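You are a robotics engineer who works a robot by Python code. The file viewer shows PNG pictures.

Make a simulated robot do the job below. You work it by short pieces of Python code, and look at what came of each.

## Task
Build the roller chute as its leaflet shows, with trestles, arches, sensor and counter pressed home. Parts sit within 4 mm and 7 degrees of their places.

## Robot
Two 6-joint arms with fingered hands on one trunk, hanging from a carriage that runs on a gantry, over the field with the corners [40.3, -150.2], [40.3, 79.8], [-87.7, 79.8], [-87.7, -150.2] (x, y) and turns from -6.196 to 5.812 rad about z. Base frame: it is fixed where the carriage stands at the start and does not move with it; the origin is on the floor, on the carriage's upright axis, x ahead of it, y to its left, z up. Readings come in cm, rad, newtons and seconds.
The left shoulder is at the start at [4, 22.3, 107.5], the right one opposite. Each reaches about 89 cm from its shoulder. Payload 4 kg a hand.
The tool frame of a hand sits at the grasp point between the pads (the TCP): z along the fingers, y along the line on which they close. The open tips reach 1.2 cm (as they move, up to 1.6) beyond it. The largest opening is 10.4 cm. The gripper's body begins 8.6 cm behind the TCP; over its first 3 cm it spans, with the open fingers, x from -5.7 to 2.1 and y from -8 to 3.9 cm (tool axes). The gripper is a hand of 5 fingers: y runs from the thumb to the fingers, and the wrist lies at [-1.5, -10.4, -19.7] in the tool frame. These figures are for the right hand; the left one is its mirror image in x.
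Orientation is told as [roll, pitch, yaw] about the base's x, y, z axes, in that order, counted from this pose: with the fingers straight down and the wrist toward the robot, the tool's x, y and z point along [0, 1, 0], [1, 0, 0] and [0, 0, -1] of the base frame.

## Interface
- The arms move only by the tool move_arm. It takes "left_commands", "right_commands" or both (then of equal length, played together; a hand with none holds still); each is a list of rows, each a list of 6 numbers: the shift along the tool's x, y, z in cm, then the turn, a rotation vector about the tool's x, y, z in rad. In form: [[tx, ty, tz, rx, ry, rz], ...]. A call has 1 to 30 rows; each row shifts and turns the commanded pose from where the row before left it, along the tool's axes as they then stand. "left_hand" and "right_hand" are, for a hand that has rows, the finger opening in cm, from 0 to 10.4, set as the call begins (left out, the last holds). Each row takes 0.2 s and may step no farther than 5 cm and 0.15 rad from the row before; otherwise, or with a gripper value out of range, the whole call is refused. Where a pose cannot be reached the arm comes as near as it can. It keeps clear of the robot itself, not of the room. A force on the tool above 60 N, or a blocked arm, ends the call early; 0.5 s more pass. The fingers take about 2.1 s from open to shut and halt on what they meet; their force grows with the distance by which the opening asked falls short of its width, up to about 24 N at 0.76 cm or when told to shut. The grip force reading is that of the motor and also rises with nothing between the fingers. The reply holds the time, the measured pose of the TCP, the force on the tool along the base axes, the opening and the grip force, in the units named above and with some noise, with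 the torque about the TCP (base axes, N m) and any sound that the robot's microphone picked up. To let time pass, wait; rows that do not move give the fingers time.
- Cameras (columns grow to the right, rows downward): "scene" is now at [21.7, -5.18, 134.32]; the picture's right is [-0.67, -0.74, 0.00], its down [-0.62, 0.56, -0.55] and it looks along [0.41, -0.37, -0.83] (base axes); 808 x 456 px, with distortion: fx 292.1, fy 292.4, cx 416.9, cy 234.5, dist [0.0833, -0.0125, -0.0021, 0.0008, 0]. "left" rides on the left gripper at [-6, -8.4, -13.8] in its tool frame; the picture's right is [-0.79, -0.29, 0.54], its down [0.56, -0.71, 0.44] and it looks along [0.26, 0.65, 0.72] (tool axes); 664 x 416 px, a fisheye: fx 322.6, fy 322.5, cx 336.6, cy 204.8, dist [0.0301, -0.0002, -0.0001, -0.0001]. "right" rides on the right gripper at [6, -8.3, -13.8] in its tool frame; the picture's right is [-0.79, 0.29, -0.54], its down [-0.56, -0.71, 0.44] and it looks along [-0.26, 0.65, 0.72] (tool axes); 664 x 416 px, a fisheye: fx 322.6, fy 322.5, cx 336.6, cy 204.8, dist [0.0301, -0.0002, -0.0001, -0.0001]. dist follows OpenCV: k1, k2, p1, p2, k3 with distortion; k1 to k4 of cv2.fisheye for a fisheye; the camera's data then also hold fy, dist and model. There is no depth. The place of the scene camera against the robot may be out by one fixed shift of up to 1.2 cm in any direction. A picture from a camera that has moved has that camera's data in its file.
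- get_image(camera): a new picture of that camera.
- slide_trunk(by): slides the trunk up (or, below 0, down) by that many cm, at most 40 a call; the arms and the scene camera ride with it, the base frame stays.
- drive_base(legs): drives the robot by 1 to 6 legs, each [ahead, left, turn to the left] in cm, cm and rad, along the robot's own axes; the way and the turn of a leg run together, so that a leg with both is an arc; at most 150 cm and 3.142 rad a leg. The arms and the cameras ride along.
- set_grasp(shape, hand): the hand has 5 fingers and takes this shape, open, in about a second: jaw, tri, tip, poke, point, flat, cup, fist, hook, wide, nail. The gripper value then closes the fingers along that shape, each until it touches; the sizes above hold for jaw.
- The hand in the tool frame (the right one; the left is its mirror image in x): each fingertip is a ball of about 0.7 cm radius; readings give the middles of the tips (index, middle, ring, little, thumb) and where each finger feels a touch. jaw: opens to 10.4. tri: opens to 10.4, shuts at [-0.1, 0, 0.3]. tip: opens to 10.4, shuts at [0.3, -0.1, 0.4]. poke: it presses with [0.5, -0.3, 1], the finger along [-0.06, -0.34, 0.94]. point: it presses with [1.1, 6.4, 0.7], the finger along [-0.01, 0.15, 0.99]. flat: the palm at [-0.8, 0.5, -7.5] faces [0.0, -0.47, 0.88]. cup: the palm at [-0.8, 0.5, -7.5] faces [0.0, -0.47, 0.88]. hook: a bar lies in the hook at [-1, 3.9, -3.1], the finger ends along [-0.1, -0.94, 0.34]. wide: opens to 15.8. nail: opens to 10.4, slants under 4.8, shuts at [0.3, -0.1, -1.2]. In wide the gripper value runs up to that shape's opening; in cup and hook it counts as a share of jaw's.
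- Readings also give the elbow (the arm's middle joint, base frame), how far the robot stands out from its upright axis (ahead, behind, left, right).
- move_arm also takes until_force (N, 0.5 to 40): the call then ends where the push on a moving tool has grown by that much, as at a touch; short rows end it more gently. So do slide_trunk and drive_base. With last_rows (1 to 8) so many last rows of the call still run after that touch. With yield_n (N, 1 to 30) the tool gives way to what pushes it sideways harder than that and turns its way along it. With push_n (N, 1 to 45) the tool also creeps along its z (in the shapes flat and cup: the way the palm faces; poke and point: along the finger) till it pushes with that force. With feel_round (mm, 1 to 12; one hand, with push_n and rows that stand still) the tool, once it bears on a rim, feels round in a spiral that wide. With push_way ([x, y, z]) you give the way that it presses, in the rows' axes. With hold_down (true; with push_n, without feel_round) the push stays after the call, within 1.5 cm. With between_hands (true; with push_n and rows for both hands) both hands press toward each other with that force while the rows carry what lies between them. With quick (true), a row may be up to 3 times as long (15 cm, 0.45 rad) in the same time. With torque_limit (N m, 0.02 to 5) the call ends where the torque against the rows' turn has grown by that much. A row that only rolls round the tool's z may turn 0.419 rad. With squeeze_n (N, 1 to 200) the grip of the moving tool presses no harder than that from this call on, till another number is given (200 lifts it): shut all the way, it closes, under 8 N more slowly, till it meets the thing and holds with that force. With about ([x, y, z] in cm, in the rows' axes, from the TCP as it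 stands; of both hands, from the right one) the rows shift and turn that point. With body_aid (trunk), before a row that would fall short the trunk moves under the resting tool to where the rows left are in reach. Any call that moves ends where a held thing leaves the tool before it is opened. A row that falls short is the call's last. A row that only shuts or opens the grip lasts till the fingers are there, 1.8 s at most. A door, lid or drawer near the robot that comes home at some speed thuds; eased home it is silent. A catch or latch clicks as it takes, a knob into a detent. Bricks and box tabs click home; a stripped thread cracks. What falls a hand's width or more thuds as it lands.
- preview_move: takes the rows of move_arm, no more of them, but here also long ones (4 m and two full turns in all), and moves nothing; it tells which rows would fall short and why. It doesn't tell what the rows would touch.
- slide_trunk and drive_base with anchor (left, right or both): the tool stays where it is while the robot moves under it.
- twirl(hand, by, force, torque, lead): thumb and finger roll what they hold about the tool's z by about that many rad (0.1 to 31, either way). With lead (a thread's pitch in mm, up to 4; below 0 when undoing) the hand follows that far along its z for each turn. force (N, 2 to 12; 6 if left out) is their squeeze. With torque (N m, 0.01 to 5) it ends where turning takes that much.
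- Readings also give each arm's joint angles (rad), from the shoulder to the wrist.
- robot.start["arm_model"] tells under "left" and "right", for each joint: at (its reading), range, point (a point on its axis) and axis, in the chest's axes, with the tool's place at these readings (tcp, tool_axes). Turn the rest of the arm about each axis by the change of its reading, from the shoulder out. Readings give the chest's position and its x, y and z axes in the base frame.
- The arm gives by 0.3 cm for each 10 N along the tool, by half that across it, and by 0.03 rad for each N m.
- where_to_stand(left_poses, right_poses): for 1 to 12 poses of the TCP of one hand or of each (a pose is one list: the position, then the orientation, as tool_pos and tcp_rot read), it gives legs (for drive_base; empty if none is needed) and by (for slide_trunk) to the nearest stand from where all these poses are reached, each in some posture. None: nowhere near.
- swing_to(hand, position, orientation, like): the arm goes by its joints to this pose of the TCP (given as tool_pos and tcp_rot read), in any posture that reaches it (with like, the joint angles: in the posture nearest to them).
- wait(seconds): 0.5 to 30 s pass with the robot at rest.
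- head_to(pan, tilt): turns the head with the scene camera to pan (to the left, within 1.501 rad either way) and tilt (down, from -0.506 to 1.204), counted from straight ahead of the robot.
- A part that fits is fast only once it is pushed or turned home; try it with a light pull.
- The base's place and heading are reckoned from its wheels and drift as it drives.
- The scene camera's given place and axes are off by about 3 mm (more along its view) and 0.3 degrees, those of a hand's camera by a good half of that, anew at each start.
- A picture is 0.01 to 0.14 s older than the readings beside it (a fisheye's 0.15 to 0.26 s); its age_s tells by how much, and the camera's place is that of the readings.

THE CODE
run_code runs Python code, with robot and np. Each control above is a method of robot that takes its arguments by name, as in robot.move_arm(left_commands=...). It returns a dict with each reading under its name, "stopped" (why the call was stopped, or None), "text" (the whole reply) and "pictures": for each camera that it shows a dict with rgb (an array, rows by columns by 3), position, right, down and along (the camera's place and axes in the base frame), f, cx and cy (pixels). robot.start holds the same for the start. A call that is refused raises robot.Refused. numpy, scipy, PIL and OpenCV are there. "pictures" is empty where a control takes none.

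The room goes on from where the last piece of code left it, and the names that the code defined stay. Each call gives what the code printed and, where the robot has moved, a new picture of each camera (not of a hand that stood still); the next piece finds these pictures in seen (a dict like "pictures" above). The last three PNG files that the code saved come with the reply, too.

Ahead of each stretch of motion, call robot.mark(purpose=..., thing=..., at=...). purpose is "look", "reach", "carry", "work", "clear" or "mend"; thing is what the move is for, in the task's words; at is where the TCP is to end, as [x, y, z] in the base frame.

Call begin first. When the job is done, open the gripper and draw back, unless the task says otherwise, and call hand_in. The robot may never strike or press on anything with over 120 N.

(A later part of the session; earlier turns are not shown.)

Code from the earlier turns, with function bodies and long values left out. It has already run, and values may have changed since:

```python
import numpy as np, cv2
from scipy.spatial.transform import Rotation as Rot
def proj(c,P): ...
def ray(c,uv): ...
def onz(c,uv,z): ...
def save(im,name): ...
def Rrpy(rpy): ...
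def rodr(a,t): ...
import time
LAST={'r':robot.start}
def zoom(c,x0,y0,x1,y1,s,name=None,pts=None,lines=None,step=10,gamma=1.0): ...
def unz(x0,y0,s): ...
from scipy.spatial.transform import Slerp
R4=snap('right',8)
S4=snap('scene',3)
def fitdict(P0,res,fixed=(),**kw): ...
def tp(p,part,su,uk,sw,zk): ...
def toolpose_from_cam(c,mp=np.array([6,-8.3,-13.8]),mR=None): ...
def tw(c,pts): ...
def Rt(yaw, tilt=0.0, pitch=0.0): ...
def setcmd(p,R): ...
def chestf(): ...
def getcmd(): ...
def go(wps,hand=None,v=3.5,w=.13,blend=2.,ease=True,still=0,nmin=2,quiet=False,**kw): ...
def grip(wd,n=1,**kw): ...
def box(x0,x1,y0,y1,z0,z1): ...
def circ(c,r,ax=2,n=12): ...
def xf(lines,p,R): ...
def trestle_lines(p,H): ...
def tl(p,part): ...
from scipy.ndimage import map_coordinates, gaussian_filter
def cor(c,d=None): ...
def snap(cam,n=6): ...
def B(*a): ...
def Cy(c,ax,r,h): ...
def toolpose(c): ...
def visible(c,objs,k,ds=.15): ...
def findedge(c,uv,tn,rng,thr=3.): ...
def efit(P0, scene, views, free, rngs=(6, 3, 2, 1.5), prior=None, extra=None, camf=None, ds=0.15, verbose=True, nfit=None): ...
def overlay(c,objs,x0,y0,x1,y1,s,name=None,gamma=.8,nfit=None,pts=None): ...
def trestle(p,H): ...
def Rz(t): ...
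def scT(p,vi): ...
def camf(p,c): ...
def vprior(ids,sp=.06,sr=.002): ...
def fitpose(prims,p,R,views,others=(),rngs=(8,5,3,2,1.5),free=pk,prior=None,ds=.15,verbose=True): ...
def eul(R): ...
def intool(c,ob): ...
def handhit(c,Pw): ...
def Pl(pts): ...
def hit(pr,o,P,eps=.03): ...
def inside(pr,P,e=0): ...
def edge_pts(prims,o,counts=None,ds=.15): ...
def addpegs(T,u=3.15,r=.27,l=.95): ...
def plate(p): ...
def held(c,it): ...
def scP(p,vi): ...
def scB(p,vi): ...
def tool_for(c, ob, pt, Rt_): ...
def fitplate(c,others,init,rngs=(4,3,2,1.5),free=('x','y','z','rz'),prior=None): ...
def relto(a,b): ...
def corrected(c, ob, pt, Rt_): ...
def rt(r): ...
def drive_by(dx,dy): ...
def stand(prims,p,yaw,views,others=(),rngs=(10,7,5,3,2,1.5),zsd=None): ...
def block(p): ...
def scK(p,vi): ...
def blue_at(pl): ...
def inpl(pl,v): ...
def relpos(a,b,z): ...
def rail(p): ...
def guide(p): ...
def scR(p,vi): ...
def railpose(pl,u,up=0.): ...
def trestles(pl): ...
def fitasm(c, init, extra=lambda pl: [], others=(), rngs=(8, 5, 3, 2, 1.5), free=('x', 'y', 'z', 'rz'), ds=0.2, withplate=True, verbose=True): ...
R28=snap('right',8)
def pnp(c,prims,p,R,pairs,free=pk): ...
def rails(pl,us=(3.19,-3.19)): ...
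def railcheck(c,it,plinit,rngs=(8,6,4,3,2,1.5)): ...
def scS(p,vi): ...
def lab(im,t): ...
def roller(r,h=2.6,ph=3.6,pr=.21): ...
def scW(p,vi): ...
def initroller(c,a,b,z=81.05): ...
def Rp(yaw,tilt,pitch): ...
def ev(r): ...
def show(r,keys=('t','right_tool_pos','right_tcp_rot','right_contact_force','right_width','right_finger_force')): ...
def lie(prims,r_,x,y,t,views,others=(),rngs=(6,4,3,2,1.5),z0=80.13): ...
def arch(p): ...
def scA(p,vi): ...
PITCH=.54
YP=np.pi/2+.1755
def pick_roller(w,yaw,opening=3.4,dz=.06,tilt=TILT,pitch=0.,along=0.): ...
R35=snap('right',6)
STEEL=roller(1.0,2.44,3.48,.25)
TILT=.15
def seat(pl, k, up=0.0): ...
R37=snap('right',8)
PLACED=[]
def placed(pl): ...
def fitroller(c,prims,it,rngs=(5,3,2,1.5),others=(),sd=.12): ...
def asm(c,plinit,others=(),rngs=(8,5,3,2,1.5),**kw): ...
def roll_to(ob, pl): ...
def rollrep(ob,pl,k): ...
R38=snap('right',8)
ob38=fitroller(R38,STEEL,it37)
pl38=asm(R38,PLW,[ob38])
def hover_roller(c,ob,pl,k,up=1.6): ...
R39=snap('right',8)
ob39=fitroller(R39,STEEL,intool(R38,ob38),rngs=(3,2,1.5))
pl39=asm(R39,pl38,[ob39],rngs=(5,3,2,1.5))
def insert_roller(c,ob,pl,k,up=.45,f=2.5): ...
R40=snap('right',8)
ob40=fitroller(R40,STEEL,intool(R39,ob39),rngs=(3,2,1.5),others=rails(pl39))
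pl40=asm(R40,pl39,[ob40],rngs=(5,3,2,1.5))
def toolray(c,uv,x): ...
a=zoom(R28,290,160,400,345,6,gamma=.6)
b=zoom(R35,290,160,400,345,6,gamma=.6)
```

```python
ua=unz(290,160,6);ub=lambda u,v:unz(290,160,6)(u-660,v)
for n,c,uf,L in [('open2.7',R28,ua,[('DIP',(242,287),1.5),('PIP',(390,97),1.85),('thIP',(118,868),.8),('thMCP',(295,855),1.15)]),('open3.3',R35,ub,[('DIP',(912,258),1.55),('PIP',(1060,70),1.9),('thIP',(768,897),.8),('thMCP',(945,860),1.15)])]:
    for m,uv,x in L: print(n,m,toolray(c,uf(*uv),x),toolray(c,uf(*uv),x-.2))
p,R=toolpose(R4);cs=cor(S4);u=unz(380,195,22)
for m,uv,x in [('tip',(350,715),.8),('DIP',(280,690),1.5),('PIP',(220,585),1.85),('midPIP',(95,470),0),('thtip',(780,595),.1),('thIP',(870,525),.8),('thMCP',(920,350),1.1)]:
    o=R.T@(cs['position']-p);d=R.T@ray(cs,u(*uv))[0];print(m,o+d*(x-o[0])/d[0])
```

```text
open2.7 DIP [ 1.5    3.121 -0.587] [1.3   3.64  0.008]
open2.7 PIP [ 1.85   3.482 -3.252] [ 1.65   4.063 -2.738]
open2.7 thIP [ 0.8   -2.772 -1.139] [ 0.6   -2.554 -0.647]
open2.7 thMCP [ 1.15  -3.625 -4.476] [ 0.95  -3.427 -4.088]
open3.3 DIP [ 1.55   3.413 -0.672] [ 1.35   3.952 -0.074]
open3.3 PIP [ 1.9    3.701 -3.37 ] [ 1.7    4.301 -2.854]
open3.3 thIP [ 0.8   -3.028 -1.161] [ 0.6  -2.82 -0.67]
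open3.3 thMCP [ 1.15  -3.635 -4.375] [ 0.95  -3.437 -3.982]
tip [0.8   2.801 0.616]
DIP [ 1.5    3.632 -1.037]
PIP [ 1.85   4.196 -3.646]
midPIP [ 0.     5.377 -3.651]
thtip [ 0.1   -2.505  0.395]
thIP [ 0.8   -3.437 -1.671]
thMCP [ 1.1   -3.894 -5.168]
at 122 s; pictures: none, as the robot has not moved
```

```python
def release_roller(k,prims,pl,Rnext,rel=(56,-38),z=93.):
    p,R=getcmd();robot.mark(purpose='clear',thing='roller %d'%k,at=(p-3*R[:,2]).tolist())
    r=grip(2.65)
    r=go([(p-2.0*R[:,2],R),(p-2.6*R[:,2]+[0,0,2.2],R)],v=2,blend=1)
    c=snap('right',6);PLACED.append((k,prims))
    pl=fitasm(c,pl,extra=lambda q:rails(q),others=placed(pl),rngs=(6,4,3,2,1.5))
    o=fitpose(prims,seat(pl,k),pl[2],[c],rails(pl)+trestles(pl)+placed(pl)[:-1],rngs=(3,2,1.5),free=('x','y','rz'),ds=.06);rollrep(o,pl,k)
    uv=proj(cor(c),seat(pl,k))[0].astype(int);overlay(c,[o]+rails(pl),max(uv[0]-100,0),max(uv[1]-90,0),uv[0]+100,min(uv[1]+90,416),4,'a.png',nfit=1)
    return c,pl
def to_pick(x,y,Rn,thing,rel=(56,-38),z=92.5,hand=None):
    robot.mark(purpose='reach',thing=thing,at=[x,y,81.7])
    ph=relpos(*rel,max(z,getcmd()[0][2]));r=go([(ph,Rn)],v=2.5,w=.14,hand=hand)
    r=drive_by(x-ph[0],y-ph[1]);return snap('right',8)
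c,pl=release_roller(1,STEEL,pl40,None);PLW=pl
R41=to_pick(65.3,-81,Rp(np.pi/2-.12,TILT,0),'steel roller 2',hand=3.4)
w2=lie(STEEL,1.0,65.3,-81,-.12,[R41],rngs=(8,6,4,3,2,1.5),z0=80.18);print(w2[1],eul(w2[2]))
overlay(R41,[w2],130,220,400,416,4.5,'b.png');
```

```text
t=123.2; tool_pos=[51.9, -27.84, 89.04]; tcp_rot=[-0.167, 0.537, 1.825]; contact_force=[0.0, 0.4, 0.8]; width=2.61; finger_force=0.0
[[0.8, 2.0, 0.42], [-1.0, 1.95, 0.36], [-2.59, -0.7, -5.62], [-4.24, -0.98, -6.28], [-0.01, -2.09, 0.31]] []
t=124.3; tool_pos=[50.83, -26.75, 93.34]; tcp_rot=[-0.168, 0.538, 1.826]; contact_force=[-0.9, 0.7, 0.4]; width=2.62; finger_force=0.1
n 1600 rms 0.38 | x=0.116(0.005) y=0.055(0.006) z=0.315(0.013) rz=0.000(0.000)
n 265 rms 0.33 | x=0.045(0.011) y=0.087(0.007) rz=-0.000(0.004)
roller 1 centre [0.059 0.077 0.008]  near pin [0.078 0.008]  far pin [0.076 0.008]
t=125.9; tool_pos=[50.78, -28.41, 93.38]; tcp_rot=[-0.152, 0.0, 1.452]; contact_force=[0.7, 0.8, -0.6]; width=3.28; finger_force=0.1
t=129.3; tool_pos=[65.39, -81.45, 93.37]; tcp_rot=[-0.152, 0.001, 1.452]; contact_force=[0.2, -0.4, 0.2]; width=3.28; finger_force=0.1
n 291 rms 0.53 | x=-0.467(0.017) y=-0.321(0.011) rz=0.039(0.006)
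[ 64.833 -81.321  81.18 ] [ 0.     0.    -0.081]
at 129 s; pictures: scene, right, left, a.png, b.png
```

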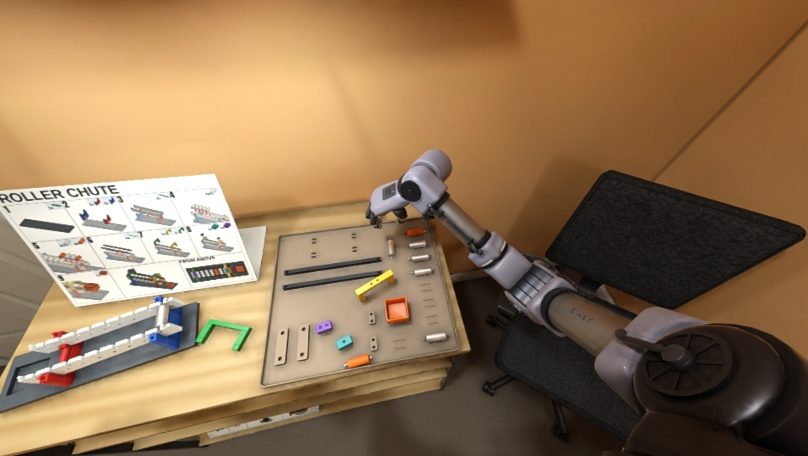

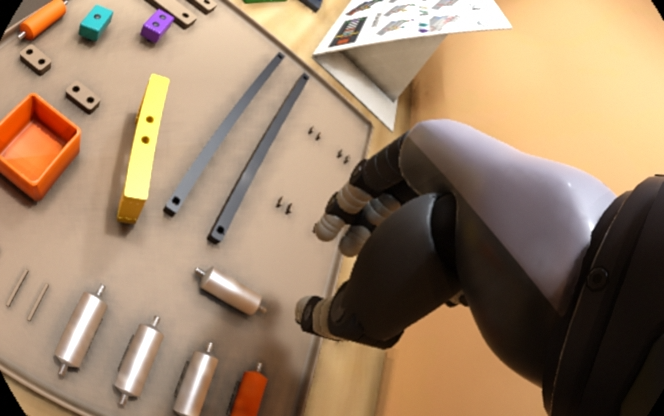

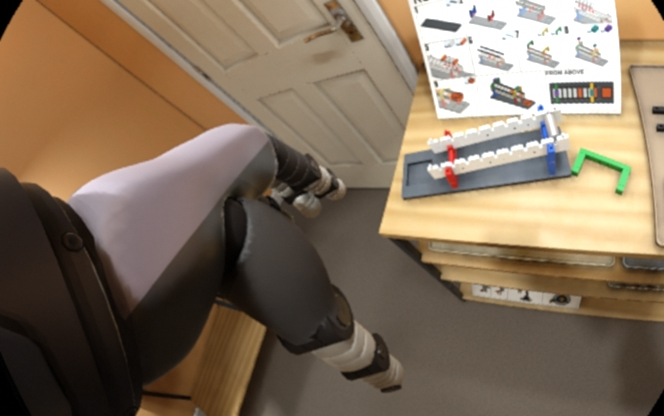

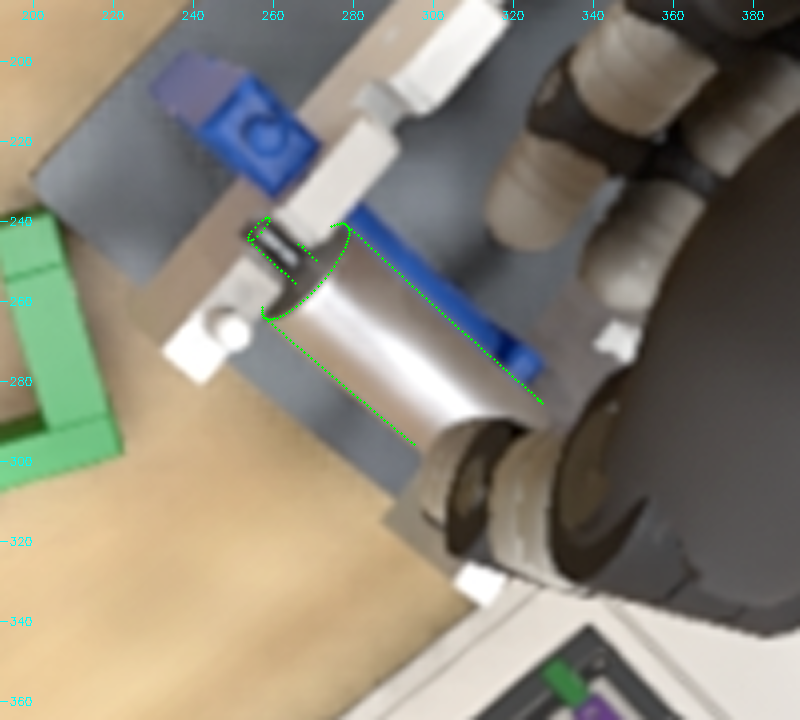

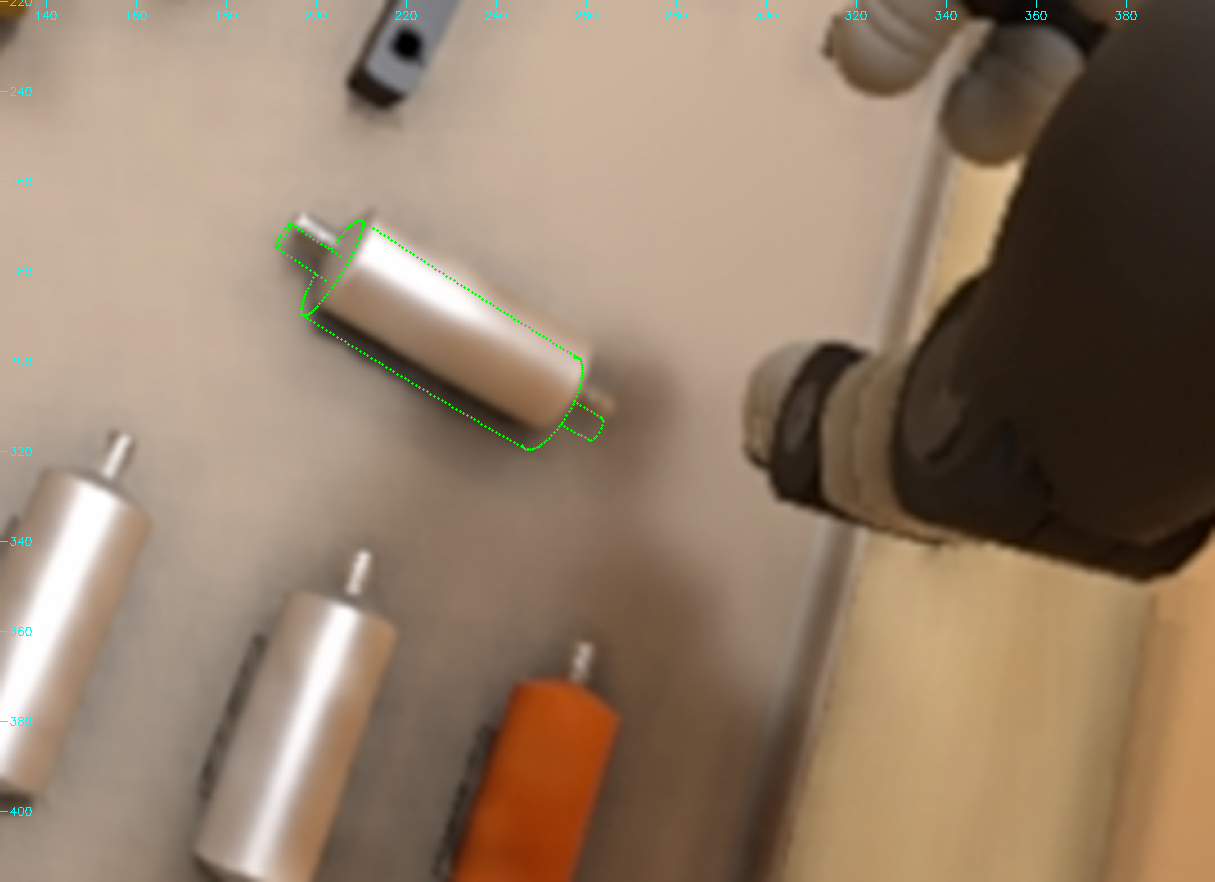

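```python
def bypins(c,prims,a,b,z=81.18):
    A,B_=onz(cor(c),a,z),onz(cor(c),b,z);print('pins',A,B_,'len %.2f'%np.linalg.norm(A-B_))
    return (prims,(A+B_)/2,Rz(np.arctan2(*(A-B_)[1::-1])))
u=unz(130,220,4.5)
w2=bypins(R41,STEEL,u(297,223),u(613,408));print(w2[1],eul(w2[2]))
overlay(R41,[w2],170,240,290,340,7,'a.png')
def pick_roller(w,yaw,opening=3.4,tilt=TILT,back=0.,floor=80.18):
    Rg=Rp(yaw,tilt,0);F=Rrpy([0,0,yaw])
    pg=w[1]+F@[.05+.4*tilt,.03-back,0];pg[2]=floor+.14+1.25*np.cos(tilt)+1.0*np.sin(tilt)
    robot.mark(purpose='reach',thing='roller',at=pg.tolist())
    r=go([(pg+[0,0,3.5],Rg),(pg+[0,0,.8],Rg)],hand=opening,v=3,quiet=True)
    r=go([(pg,Rg)],v=.4,until_force=4,ease=False)
    return pg,Rg
pg,Rg=pick_roller(w2,eul(w2[2])[2]-np.pi/2)
R42=snap('right',6)
overlay(R42,[w2],220,200,420,360,5,'b.png');print(LAST['r'].get('right_touch'))
```

```text
pins [ 61.506 -80.713  81.18 ] [ 68.535 -81.071  81.18 ] len 7.04
[ 65.02  -80.892  81.18 ] [0.    0.    3.091]
t=132.1; tool_pos=[64.92, -80.91, 81.84]; tcp_rot=[-0.148, 0.004, 1.522]; contact_force=[0.1, 0.8, -0.5]; width=3.28; finger_force=0.1
None
at 132 s; pictures: scene, right, a.png, b.png
```

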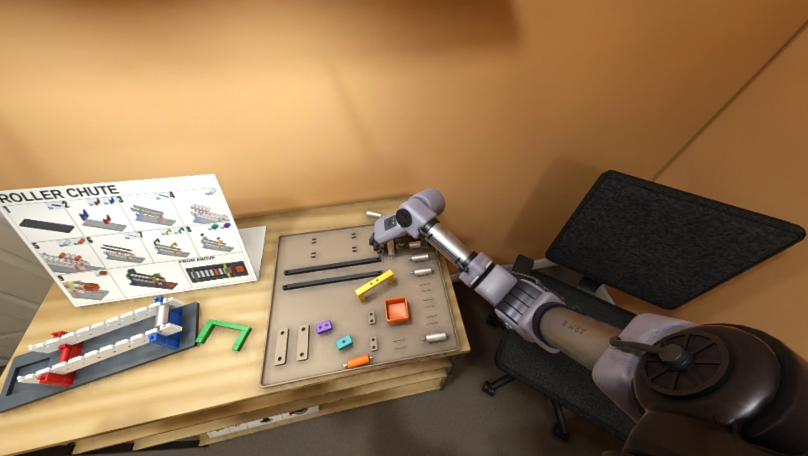

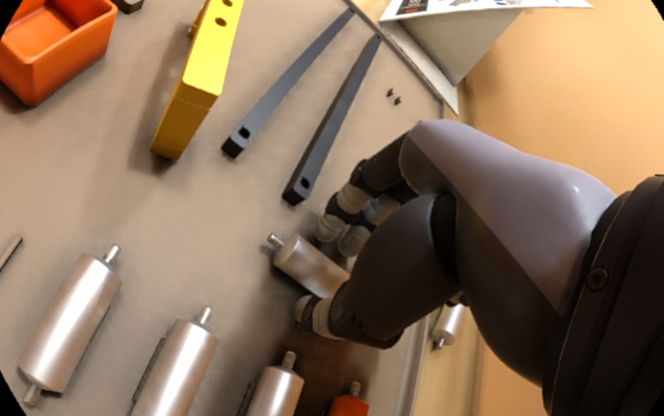

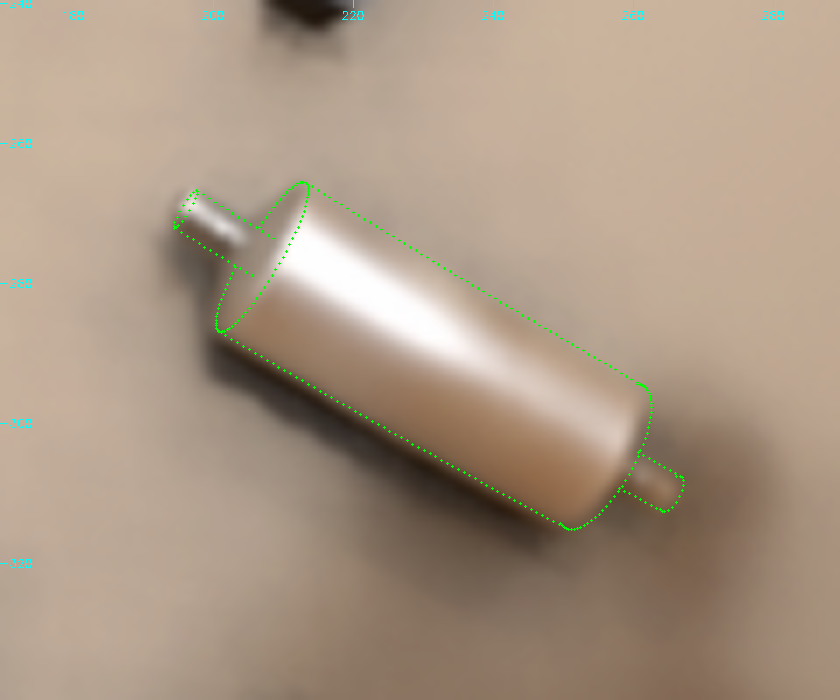

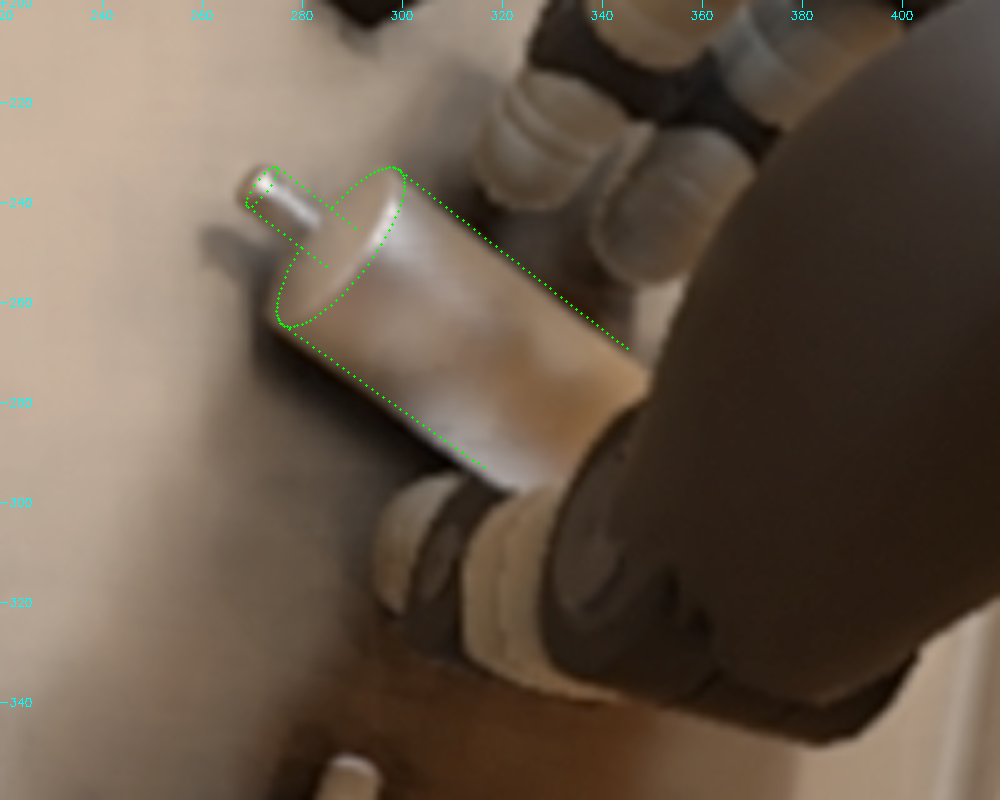

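```python
IT={'it':intool(R39,ob39)}
def carry_roller(k,prims,pg,Rg,name,clear=5.):
    r=grip(0,squeeze_n=10)
    tg=seat(PLW,k);robot.mark(purpose='carry',thing=name,at=seat(PLW,k,.6).tolist())
    Rc=Rp(YP+.05,TILT,PITCH);ph=relpos(57,-38,93.5)
    Rm=Slerp([0,1],Rot.from_matrix([Rg,Rc]))(.15).as_matrix()
    r=go([(pg+[0,0,clear],Rg),(pg+[0,0,clear+3],Rm),(ph,Rc)],v=2.5,w=.14)
    print(r['right_fingertips'],r.get('right_touch'))
    if r['right_width']<1.2 or r['stopped']: raise Exception('grip lost')
    r=drive_by(tg[0]-ph[0],tg[1]-ph[1])
    c=snap('right',8)
    ob=fitroller(c,prims,IT['it'],rngs=(9,7,5,3,2,1.5));pl=asm(c,PLW,[ob],rngs=(10,7,5,3,2,1.5));print(pl[1],eul(pl[2])[2],intool(c,ob)[0]);rollrep(ob,pl,k)
    overlay(c,[ob,pl]+trestles(pl)+rails(pl)+placed(pl),170,120,430,360,5,'a.png')
    return c,ob,pl
c,ob,pl=carry_roller(2,STEEL,pg,Rg,'steel roller 2')
```

```text
t=133.8; tool_pos=[64.93, -80.93, 81.84]; tcp_rot=[-0.148, 0.004, 1.522]; contact_force=[0.6, 0.8, -0.1]; width=1.39; finger_force=10.1
[[0.66, 1.46, 0.37], [-1.03, 1.38, 0.43], [-2.66, -0.64, -6.04], [-4.19, -0.99, -6.61], [-0.03, -1.61, 0.31]] [('right_touch', [[0.72, 0.87, 0.41], [-0.92, 0.84, 0.36], None, None, [-0.16, -1.19, 0.29]])]
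t=135.9; tool_pos=[66.3, -80.7, 93.54]; tcp_rot=[-0.151, 0.538, 1.8]; contact_force=[-0.2, 0.1, -0.8]; width=1.43; finger_force=10.3
[[0.66, 1.46, 0.37], [-1.03, 1.38, 0.43], [-2.71, -0.34, -6.52], [-4.33, -0.72, -7.11], [0.04, -1.56, 0.32]] [[0.63, 0.82, 0.44], [-1.0, 0.94, 0.34], None, None, [0.04, -1.03, 0.27]]
t=139.1; tool_pos=[52.57, -26.15, 93.52]; tcp_rot=[-0.15, 0.542, 1.784]; contact_force=[0.3, 0.6, -1.1]; width=1.39; finger_force=10.1
n 236 rms 0.47 | a=0.169(0.027) b=-0.059(0.013) d=-0.408(0.129) u=-0.029(0.011) v=-0.095(0.007)
n 1665 rms 0.36 | x=0.010(0.004) y=0.197(0.006) z=-0.285(0.013) rz=-0.000(0.000)
[ 51.871 -26.642  81.119] 0.1776853761507999 [ 0.184 -0.044  0.367]
roller 2 centre [ 0.834 -1.912  5.009]  near pin [-2.034  4.939]  far pin [-1.79   5.078]
at 139 s; pictures: scene, right, left, a.png
```

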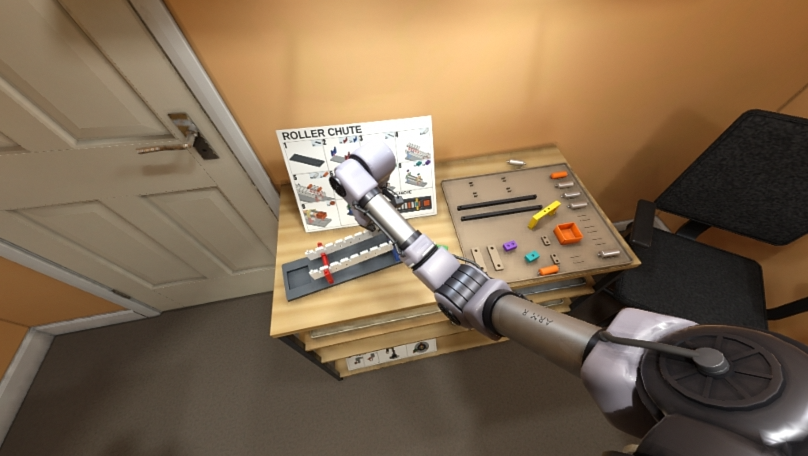

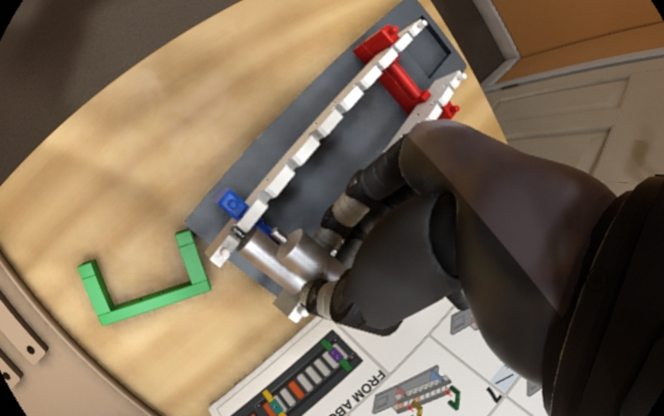

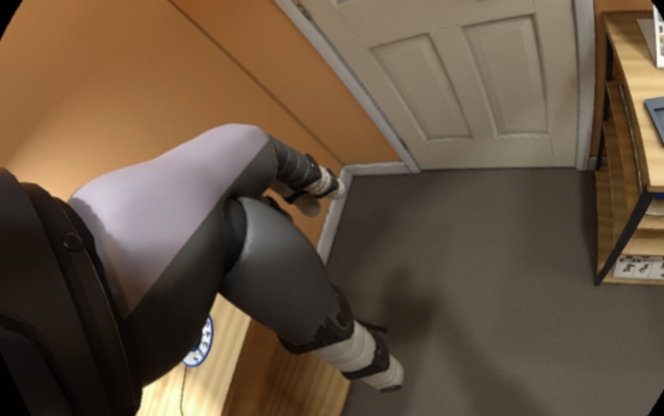

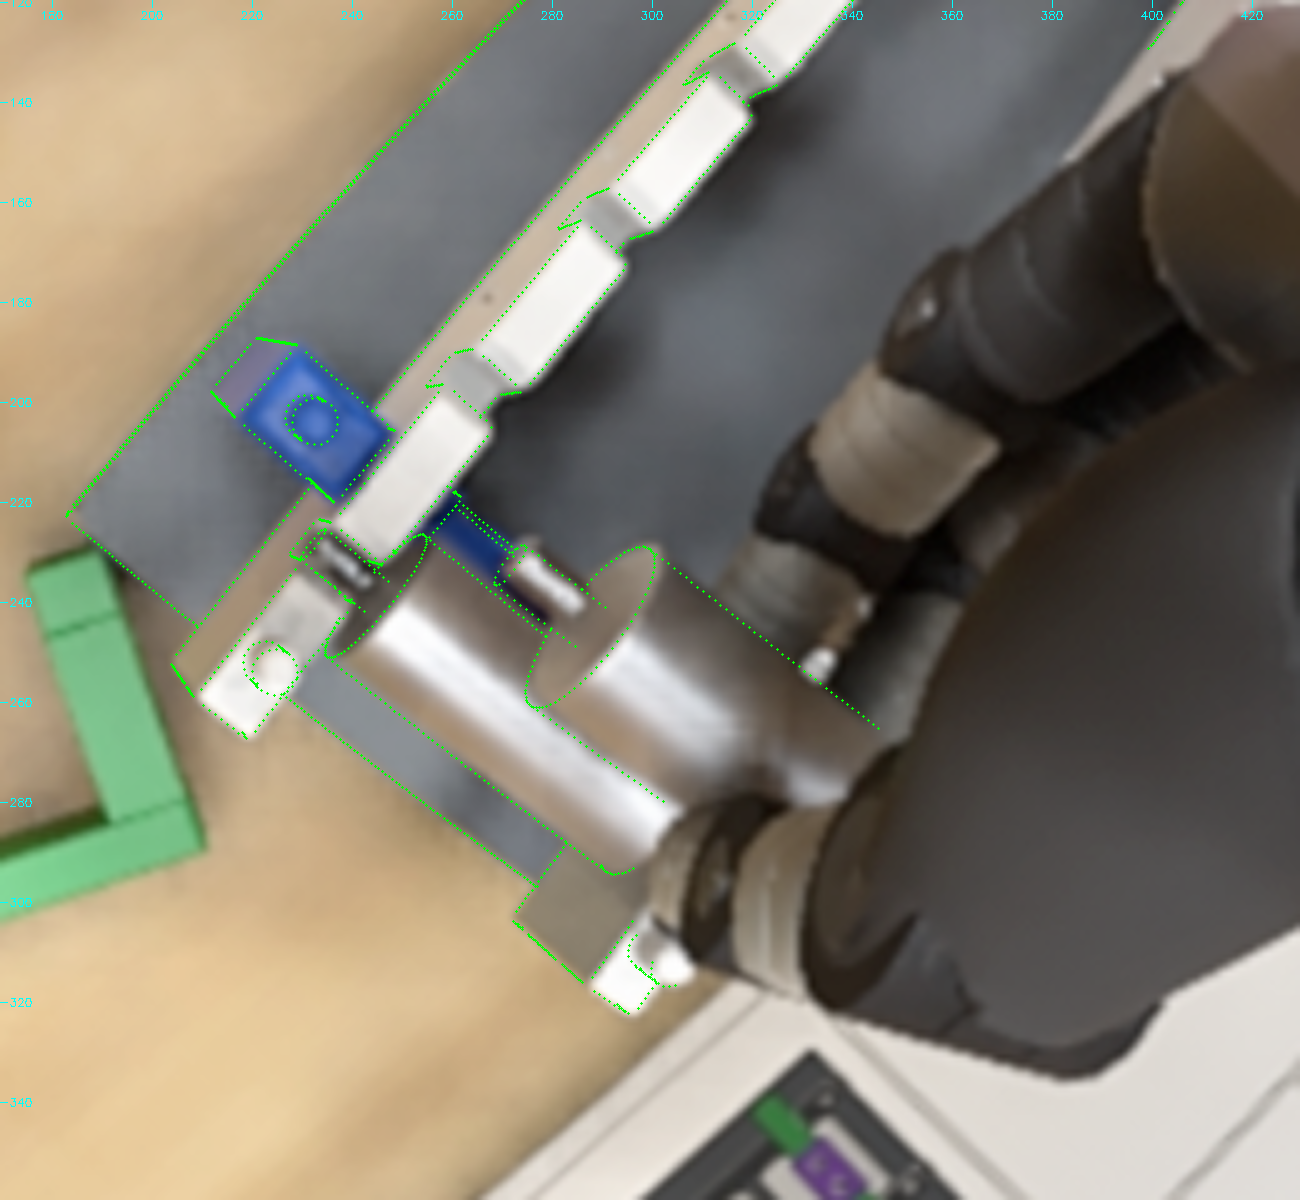

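```python
def hover_step(k,prims,c,ob,pl):
    r=hover_roller(c,ob,pl,k,1.75)
    c2=snap('right',8)
    ob2=fitroller(c2,prims,intool(c,ob),rngs=(4,3,2,1.5),sd=.2);pl2=asm(c2,pl,[ob2],rngs=(6,4,3,2,1.5));print(pl2[1],eul(pl2[2])[2],intool(c2,ob2)[0]);rollrep(ob2,pl2,k)
    overlay(c2,[ob2,pl2]+trestles(pl2)+rails(pl2)+placed(pl2),220,170,380,320,7,'a.png')
    return c2,ob2,pl2
c,ob,pl=hover_step(2,STEEL,c,ob,pl)
```

```text
t=140.2; tool_pos=[51.56, -24.81, 90.0]; tcp_rot=[-0.131, 0.545, 1.759]; contact_force=[0.2, -0.1, -0.5]; width=1.39; finger_force=10.1
n 225 rms 0.39 | a=-0.081(0.023) b=-0.021(0.012) d=-0.336(0.106) u=0.014(0.014) v=0.026(0.006)
n 1646 rms 0.37 | x=0.048(0.004) y=-0.248(0.005) z=-0.147(0.010) rz=0.000(0.000)
[ 51.92  -26.89   80.972] 0.1778135595056748 [ 0.221 -0.242  0.086]
roller 2 centre [-0.088 -0.063  2.13 ]  near pin [0.007 2.18 ]  far pin [-0.133  2.08 ]
at 140 s; pictures: scene, right, a.png
```

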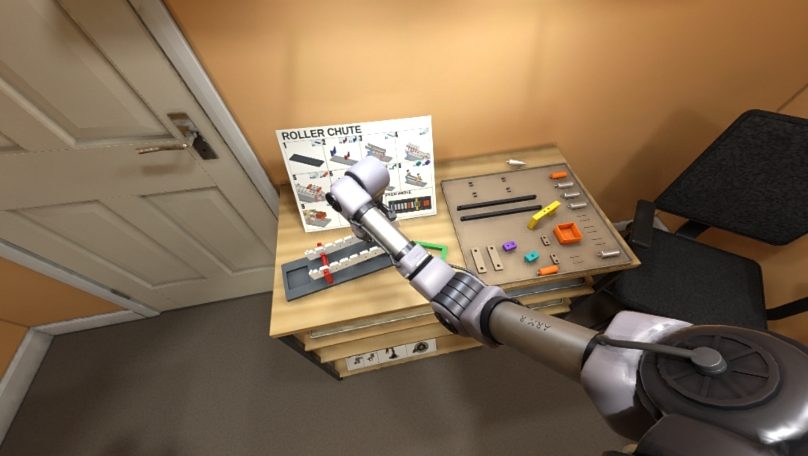

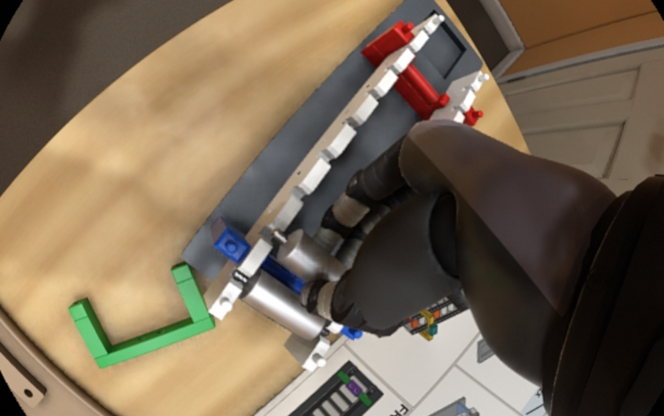

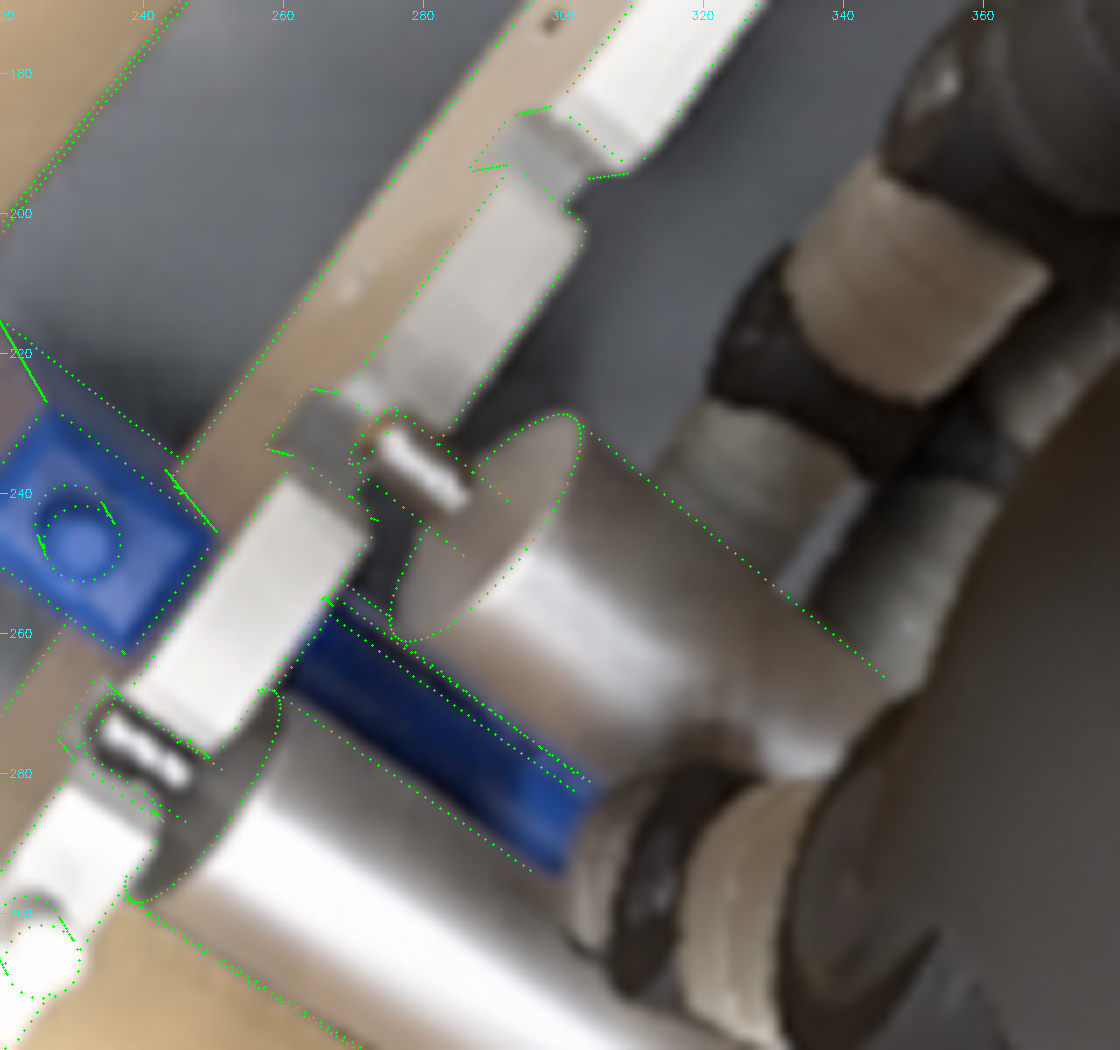

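```python
print(IT['it'][0],intool(R40,ob40)[0])
def anchor(it,zt=.6):
    o=np.array([6,-8.3,-13.8]);d=it[0]-o;return (it[0]+d*(zt-it[0][2])/d[2],it[1])
_fr=fitroller
def fitroller(c,prims,it,rngs=(5,3,2,1.5),others=(),sd=.03,zt=.6):
    ob=_fr(c,prims,anchor(it,zt),rngs,others,.03)
    return _fr(c,prims,anchor(intool(c,ob),zt),(1.5,1.2),others,.03)
ob=fitroller(c,STEEL,intool(c,ob),rngs=(3,2,1.5));print(intool(c,ob)[0]);rollrep(ob,pl,2)
overlay(c,[ob],250,210,360,300,10,'a.png');
```

```text
[-0.121  0.144  0.632] [-0.133  0.095  0.58 ]
n 239 rms 0.44 | a=0.110(0.019) b=0.039(0.011) d=-0.019(0.065) u=0.074(0.011) v=-0.040(0.006)
n 209 rms 0.37 | a=0.004(0.019) b=-0.001(0.011) d=-0.010(0.065) u=0.002(0.011) v=-0.000(0.006)
[0.115 0.11  0.593]
roller 2 centre [0.083 0.047 1.538]  near pin [-0.042  1.812]  far pin [0.137 1.265]
at 140 s; pictures: a.png
```

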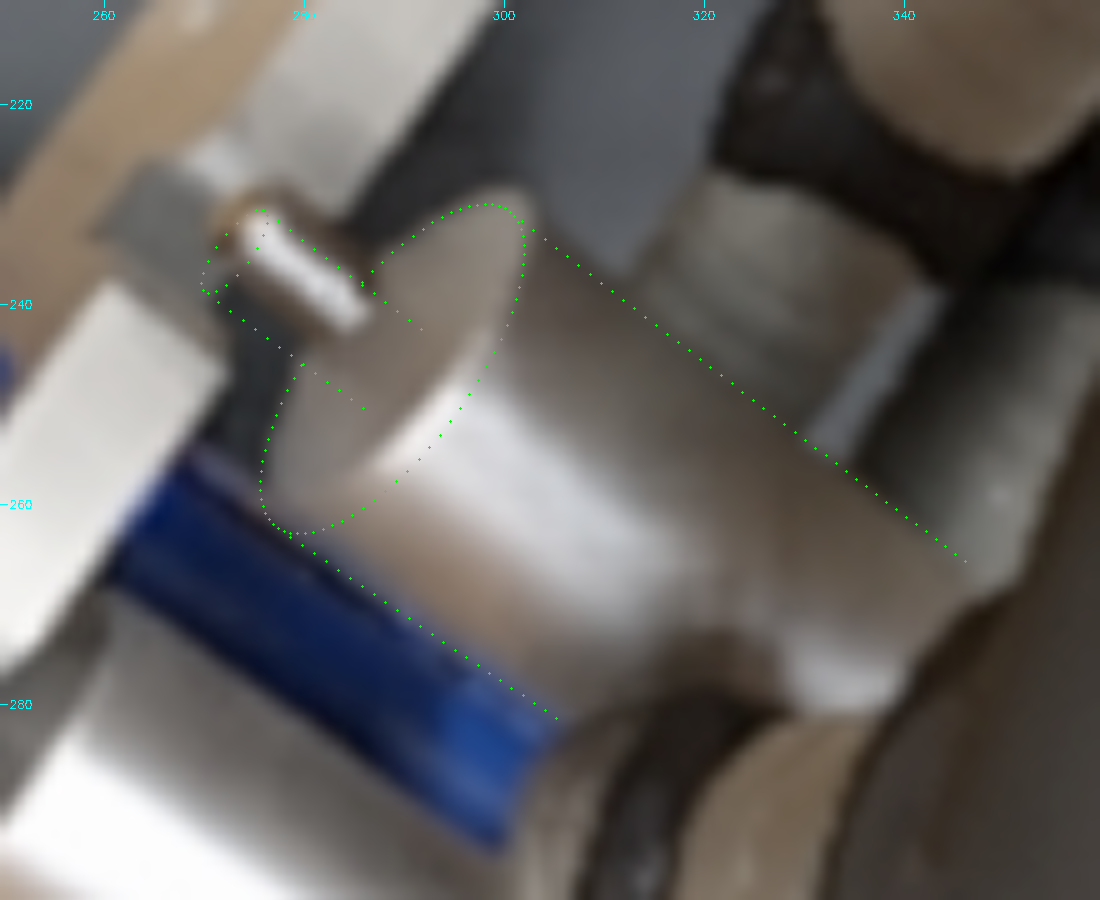

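```python
from scipy.optimize import minimize
def grads(c):
    if 'gr' not in c:
        im=gaussian_filter(np.sqrt(c['rgb'].astype(np.float32)+4)*16,(.7,.7,0));c['gr']=(np.gradient(im,axis=1),np.gradient(im,axis=0))
    return c['gr']
def escore(c,uv,n,cap=6.):
    gx,gy=grads(c);u=uv[...,0].astype(np.float32);v=uv[...,1].astype(np.float32)
    GX=cv2.remap(gx,u,v,cv2.INTER_LINEAR);GY=cv2.remap(gy,u,v,cv2.INTER_LINEAR)
    gn=np.linalg.norm(GX*n[:,0,None]+GY*n[:,1,None],axis=-1);gt=np.linalg.norm(-GX*n[:,1,None]+GY*n[:,0,None],axis=-1)
    return np.log1p(np.maximum(gn-gt,0)/3).mean(-1)
def searchroller(cs,prims,tilt=TILT,zt=.6,free_u=True,verbose=True):
    # pose in the tool frame; the axle lay level when it was gripped
    c=cs[-1];cc=cor(c);pt_,Rt_=toolpose(c);A0=rodr([0,1,0],tilt)
    def pose_(a,b,v,u=0.): return np.array([a,b,zt]),A0@rodr([0,0,1],v)@rodr([0,1,0],u)
    p0,R0_=pose_(0,.1,0);ob=(prims,pt_+Rt_@p0,Rt_@R0_);ok,Pw,T,cn=visible(cc,[ob],0,.07)
    Pl_=(Pw[ok]-ob[1])@ob[2];uv=proj(cc,Pw[ok]);tn=proj(cc,Pw[ok]+.01*T[ok])-uv;tn/=np.linalg.norm(tn,axis=1)[:,None];n=np.c_[-tn[:,1],tn[:,0]].astype(np.float32)
    keep=Pl_[:,0]>-.4;Pl_=Pl_[keep];n=n[keep]
    def sc(X):
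        X=np.atleast_2d(X);P=np.array([Pl_@pose_(*x)[1].T+pose_(*x)[0] for x in X])
        uv=proj(cc,P.reshape(-1,3)@Rt_.T+pt_).reshape(len(X),-1,2)
        return np.array([escore(k,uv,n) for k in cs])
    G=np.array([(a,b,v,0) for a in np.arange(-.6,.61,.05) for b in np.arange(-.3,.5,.04) for v in np.arange(-.16,.161,.02)])
    S=np.concatenate([sc(G[i:i+2000]).mean(0) for i in range(0,len(G),2000)]);x0=G[S.argmax()]
    f=lambda x,w:-(w@sc(x))[0]+.5*(x[3]/.03)**2*.01
    w=np.ones(len(cs))/len(cs);sim=lambda x:np.r_[[x],x+np.diag([.03,.03,.012,.012])]
    x=minimize(f,x0,args=(w,),method='Nelder-Mead',options=dict(initial_simplex=sim(x0),xatol=1e-3,fatol=1e-5)).x
    if verbose:
        print('joint',x,'score',sc(x)[:,0])
        for i in range(len(cs)): print('  single',i,minimize(f,x,args=(np.eye(len(cs))[i],),method='Nelder-Mead',options=dict(initial_simplex=sim(x),xatol=1e-3,fatol=1e-5)).x)
    p_,R_=pose_(*x);return (prims,pt_+Rt_@p_,Rt_@R_)
t0=time.time();o1=searchroller([R37,R38,R39],STEEL);rollrep(o1,pl39,1)
ob=searchroller([c],STEEL);rollrep(ob,pl,2);print(time.time()-t0)
overlay(c,[ob],250,210,360,300,10,'a.png');
```

```text
joint [-0.124  0.121  0.079  0.039] score [1.378 1.302 1.389]
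  single 0 [-0.114  0.138  0.072  0.029]
  single 1 [-0.128  0.127  0.074  0.042]
  single 2 [-0.125  0.111  0.081  0.043]
roller 1 centre [-0.04   0.014  1.926]  near pin [0.026 1.83 ]  far pin [0.001 2.022]
joint [0.096 0.072 0.048 0.008] score [1.375]
  single 0 [0.096 0.072 0.048 0.008]
roller 2 centre [0.103 0.011 1.55 ]  near pin [0.163 1.561]  far pin [-0.14  1.54]
1.563582181930542
at 140 s; pictures: a.png
```

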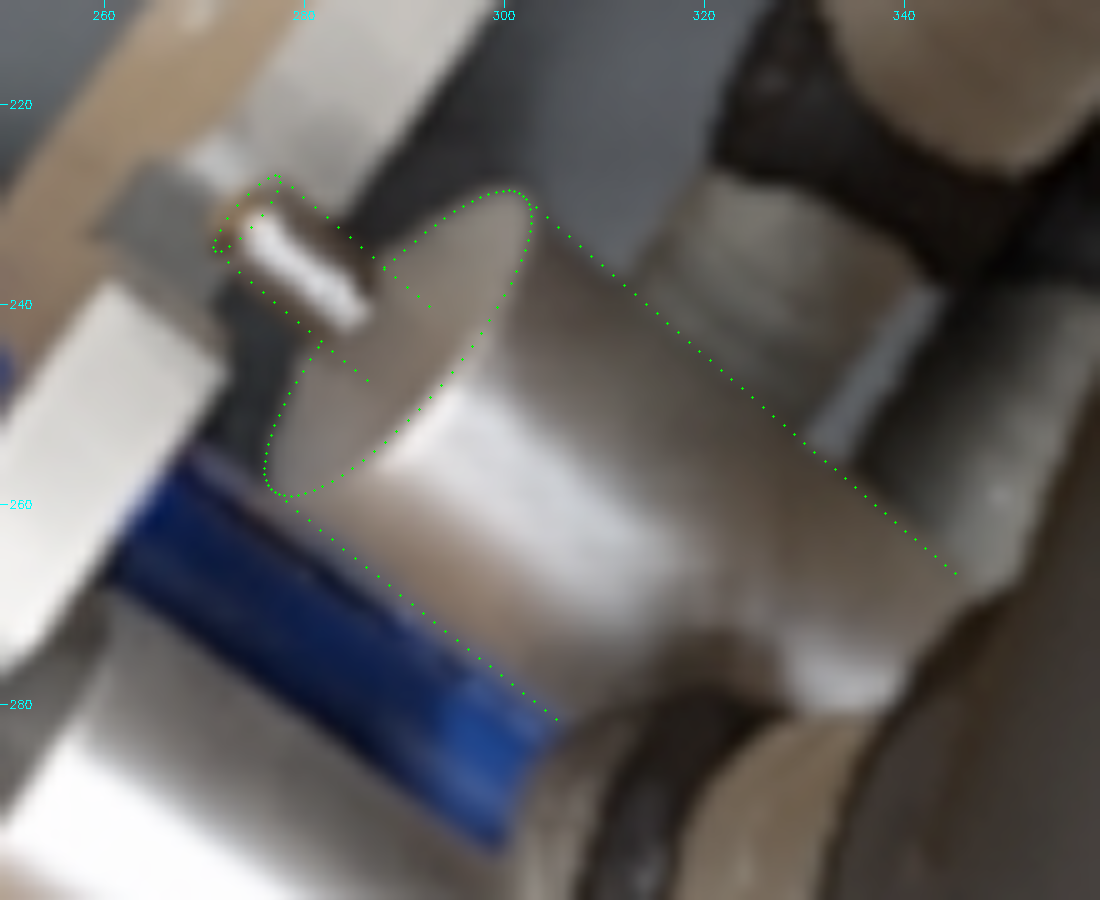

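```python
def finish_roller(k,prims,c,ob,pl):
    r=insert_roller(c,ob,pl,k,.4)
    c2=snap('right',6)
    pl2=asm(c2,pl,[(prims,)+held(c2,intool(c,ob))],rngs=(6,4,3,2,1.5),verbose=False);ob2=searchroller([c2],prims,verbose=False);rollrep(ob2,pl2,k)
    overlay(c2,[ob2]+rails(pl2),220,170,380,320,5,'b.png',nfit=1)
    h=(ob2[1]-seat(pl2,k))@railpose(pl2,0)[1][:,2]
    return c2,ob2,pl2,(h<.75 and not r['stopped'])
c,ob,pl,ok=finish_roller(2,STEEL,c,ob,pl);print(ok)
```

```text
t=141.8; tool_pos=[51.43, -24.9, 89.09]; tcp_rot=[-0.122, 0.541, 1.806]; contact_force=[-0.6, -0.2, 1.8]; width=1.42; finger_force=9.9
   >> ["stopped in row 4 (right hand): the force on the tool changed by as much as was asked; the commanded pose now lies on the row's line, as far along as the tool got"]
roller 2 centre [-0.028  0.053  0.544]  near pin [-0.103  0.623]  far pin [0.209 0.465]
False
at 142 s; pictures: scene, right, b.png
```

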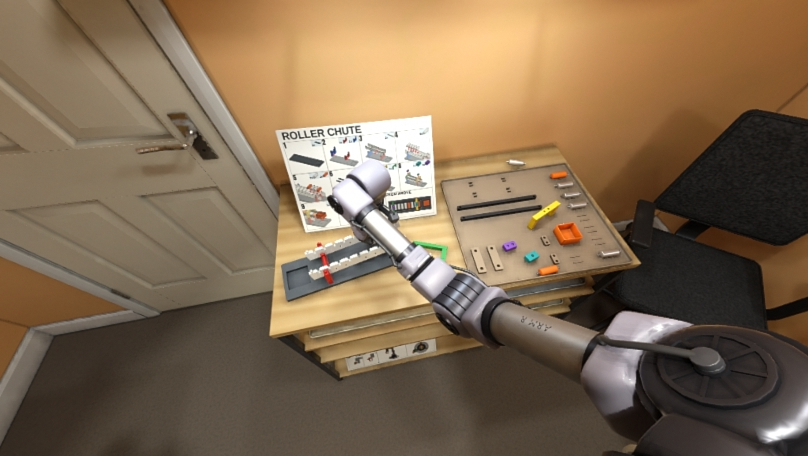

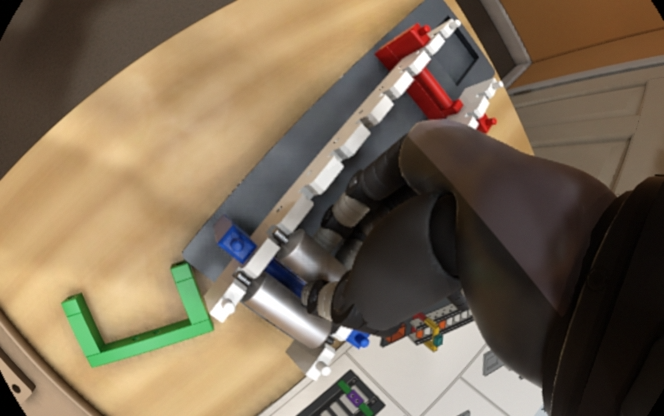

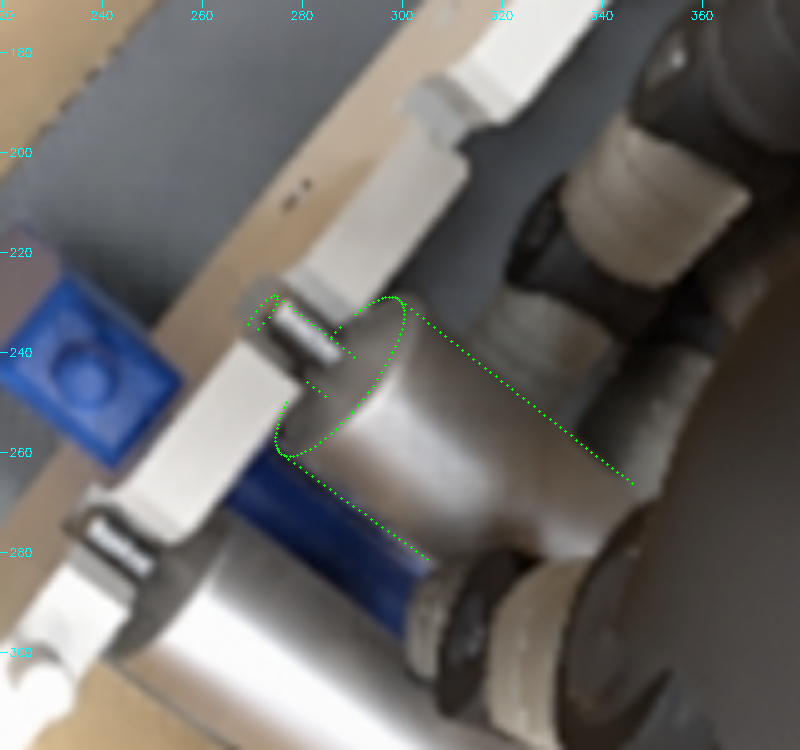

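```python
c,pl=release_roller(2,STEEL,pl,None);PLW=pl
R43=to_pick(37.3,-88.8,Rp(-.015,TILT,0),'steel roller 3',hand=3.4)
zoom(R43,150,220,330,380,7,'b.png',gamma=.8);
```

```text
t=143.2; tool_pos=[51.5, -24.87, 89.14]; tcp_rot=[-0.124, 0.541, 1.806]; contact_force=[-0.5, 2.3, 3.8]; width=2.83; finger_force=0.0
[[0.65, 2.08, 0.36], [-1.0, 1.99, 0.35], [-2.55, -0.73, -5.56], [-4.17, -0.87, -6.21], [0.02, -2.47, 0.26]] [('right_touch', [None, None, None, None, [0.27, -2.66, 1.18]])]
t=145.2; tool_pos=[50.74, -23.64, 93.57]; tcp_rot=[-0.122, 0.539, 1.806]; contact_force=[-0.6, 0.5, -0.4]; width=2.54; finger_force=0.1
n 1586 rms 0.38 | x=-0.023(0.004) y=0.060(0.006) z=-0.009(0.012) rz=-0.000(0.000)
n 290 rms 0.31 | x=0.032(0.010) y=0.016(0.006) rz=-0.002(0.004)
roller 2 centre [0.034 0.01  0.001]  near pin [0.015 0.002]  far pin [0.005 0.001]
t=148.6; tool_pos=[51.84, -26.89, 93.41]; tcp_rot=[-0.149, -0.004, -0.013]; contact_force=[0.5, 0.9, 0.0]; width=3.17; finger_force=0.0
t=152.3; tool_pos=[37.69, -88.56, 93.55]; tcp_rot=[-0.149, -0.005, -0.01]; contact_force=[0.1, -0.3, 0.2]; width=3.17; finger_force=0.1
at 152 s; pictures: scene, right, left, a.png, b.png
```

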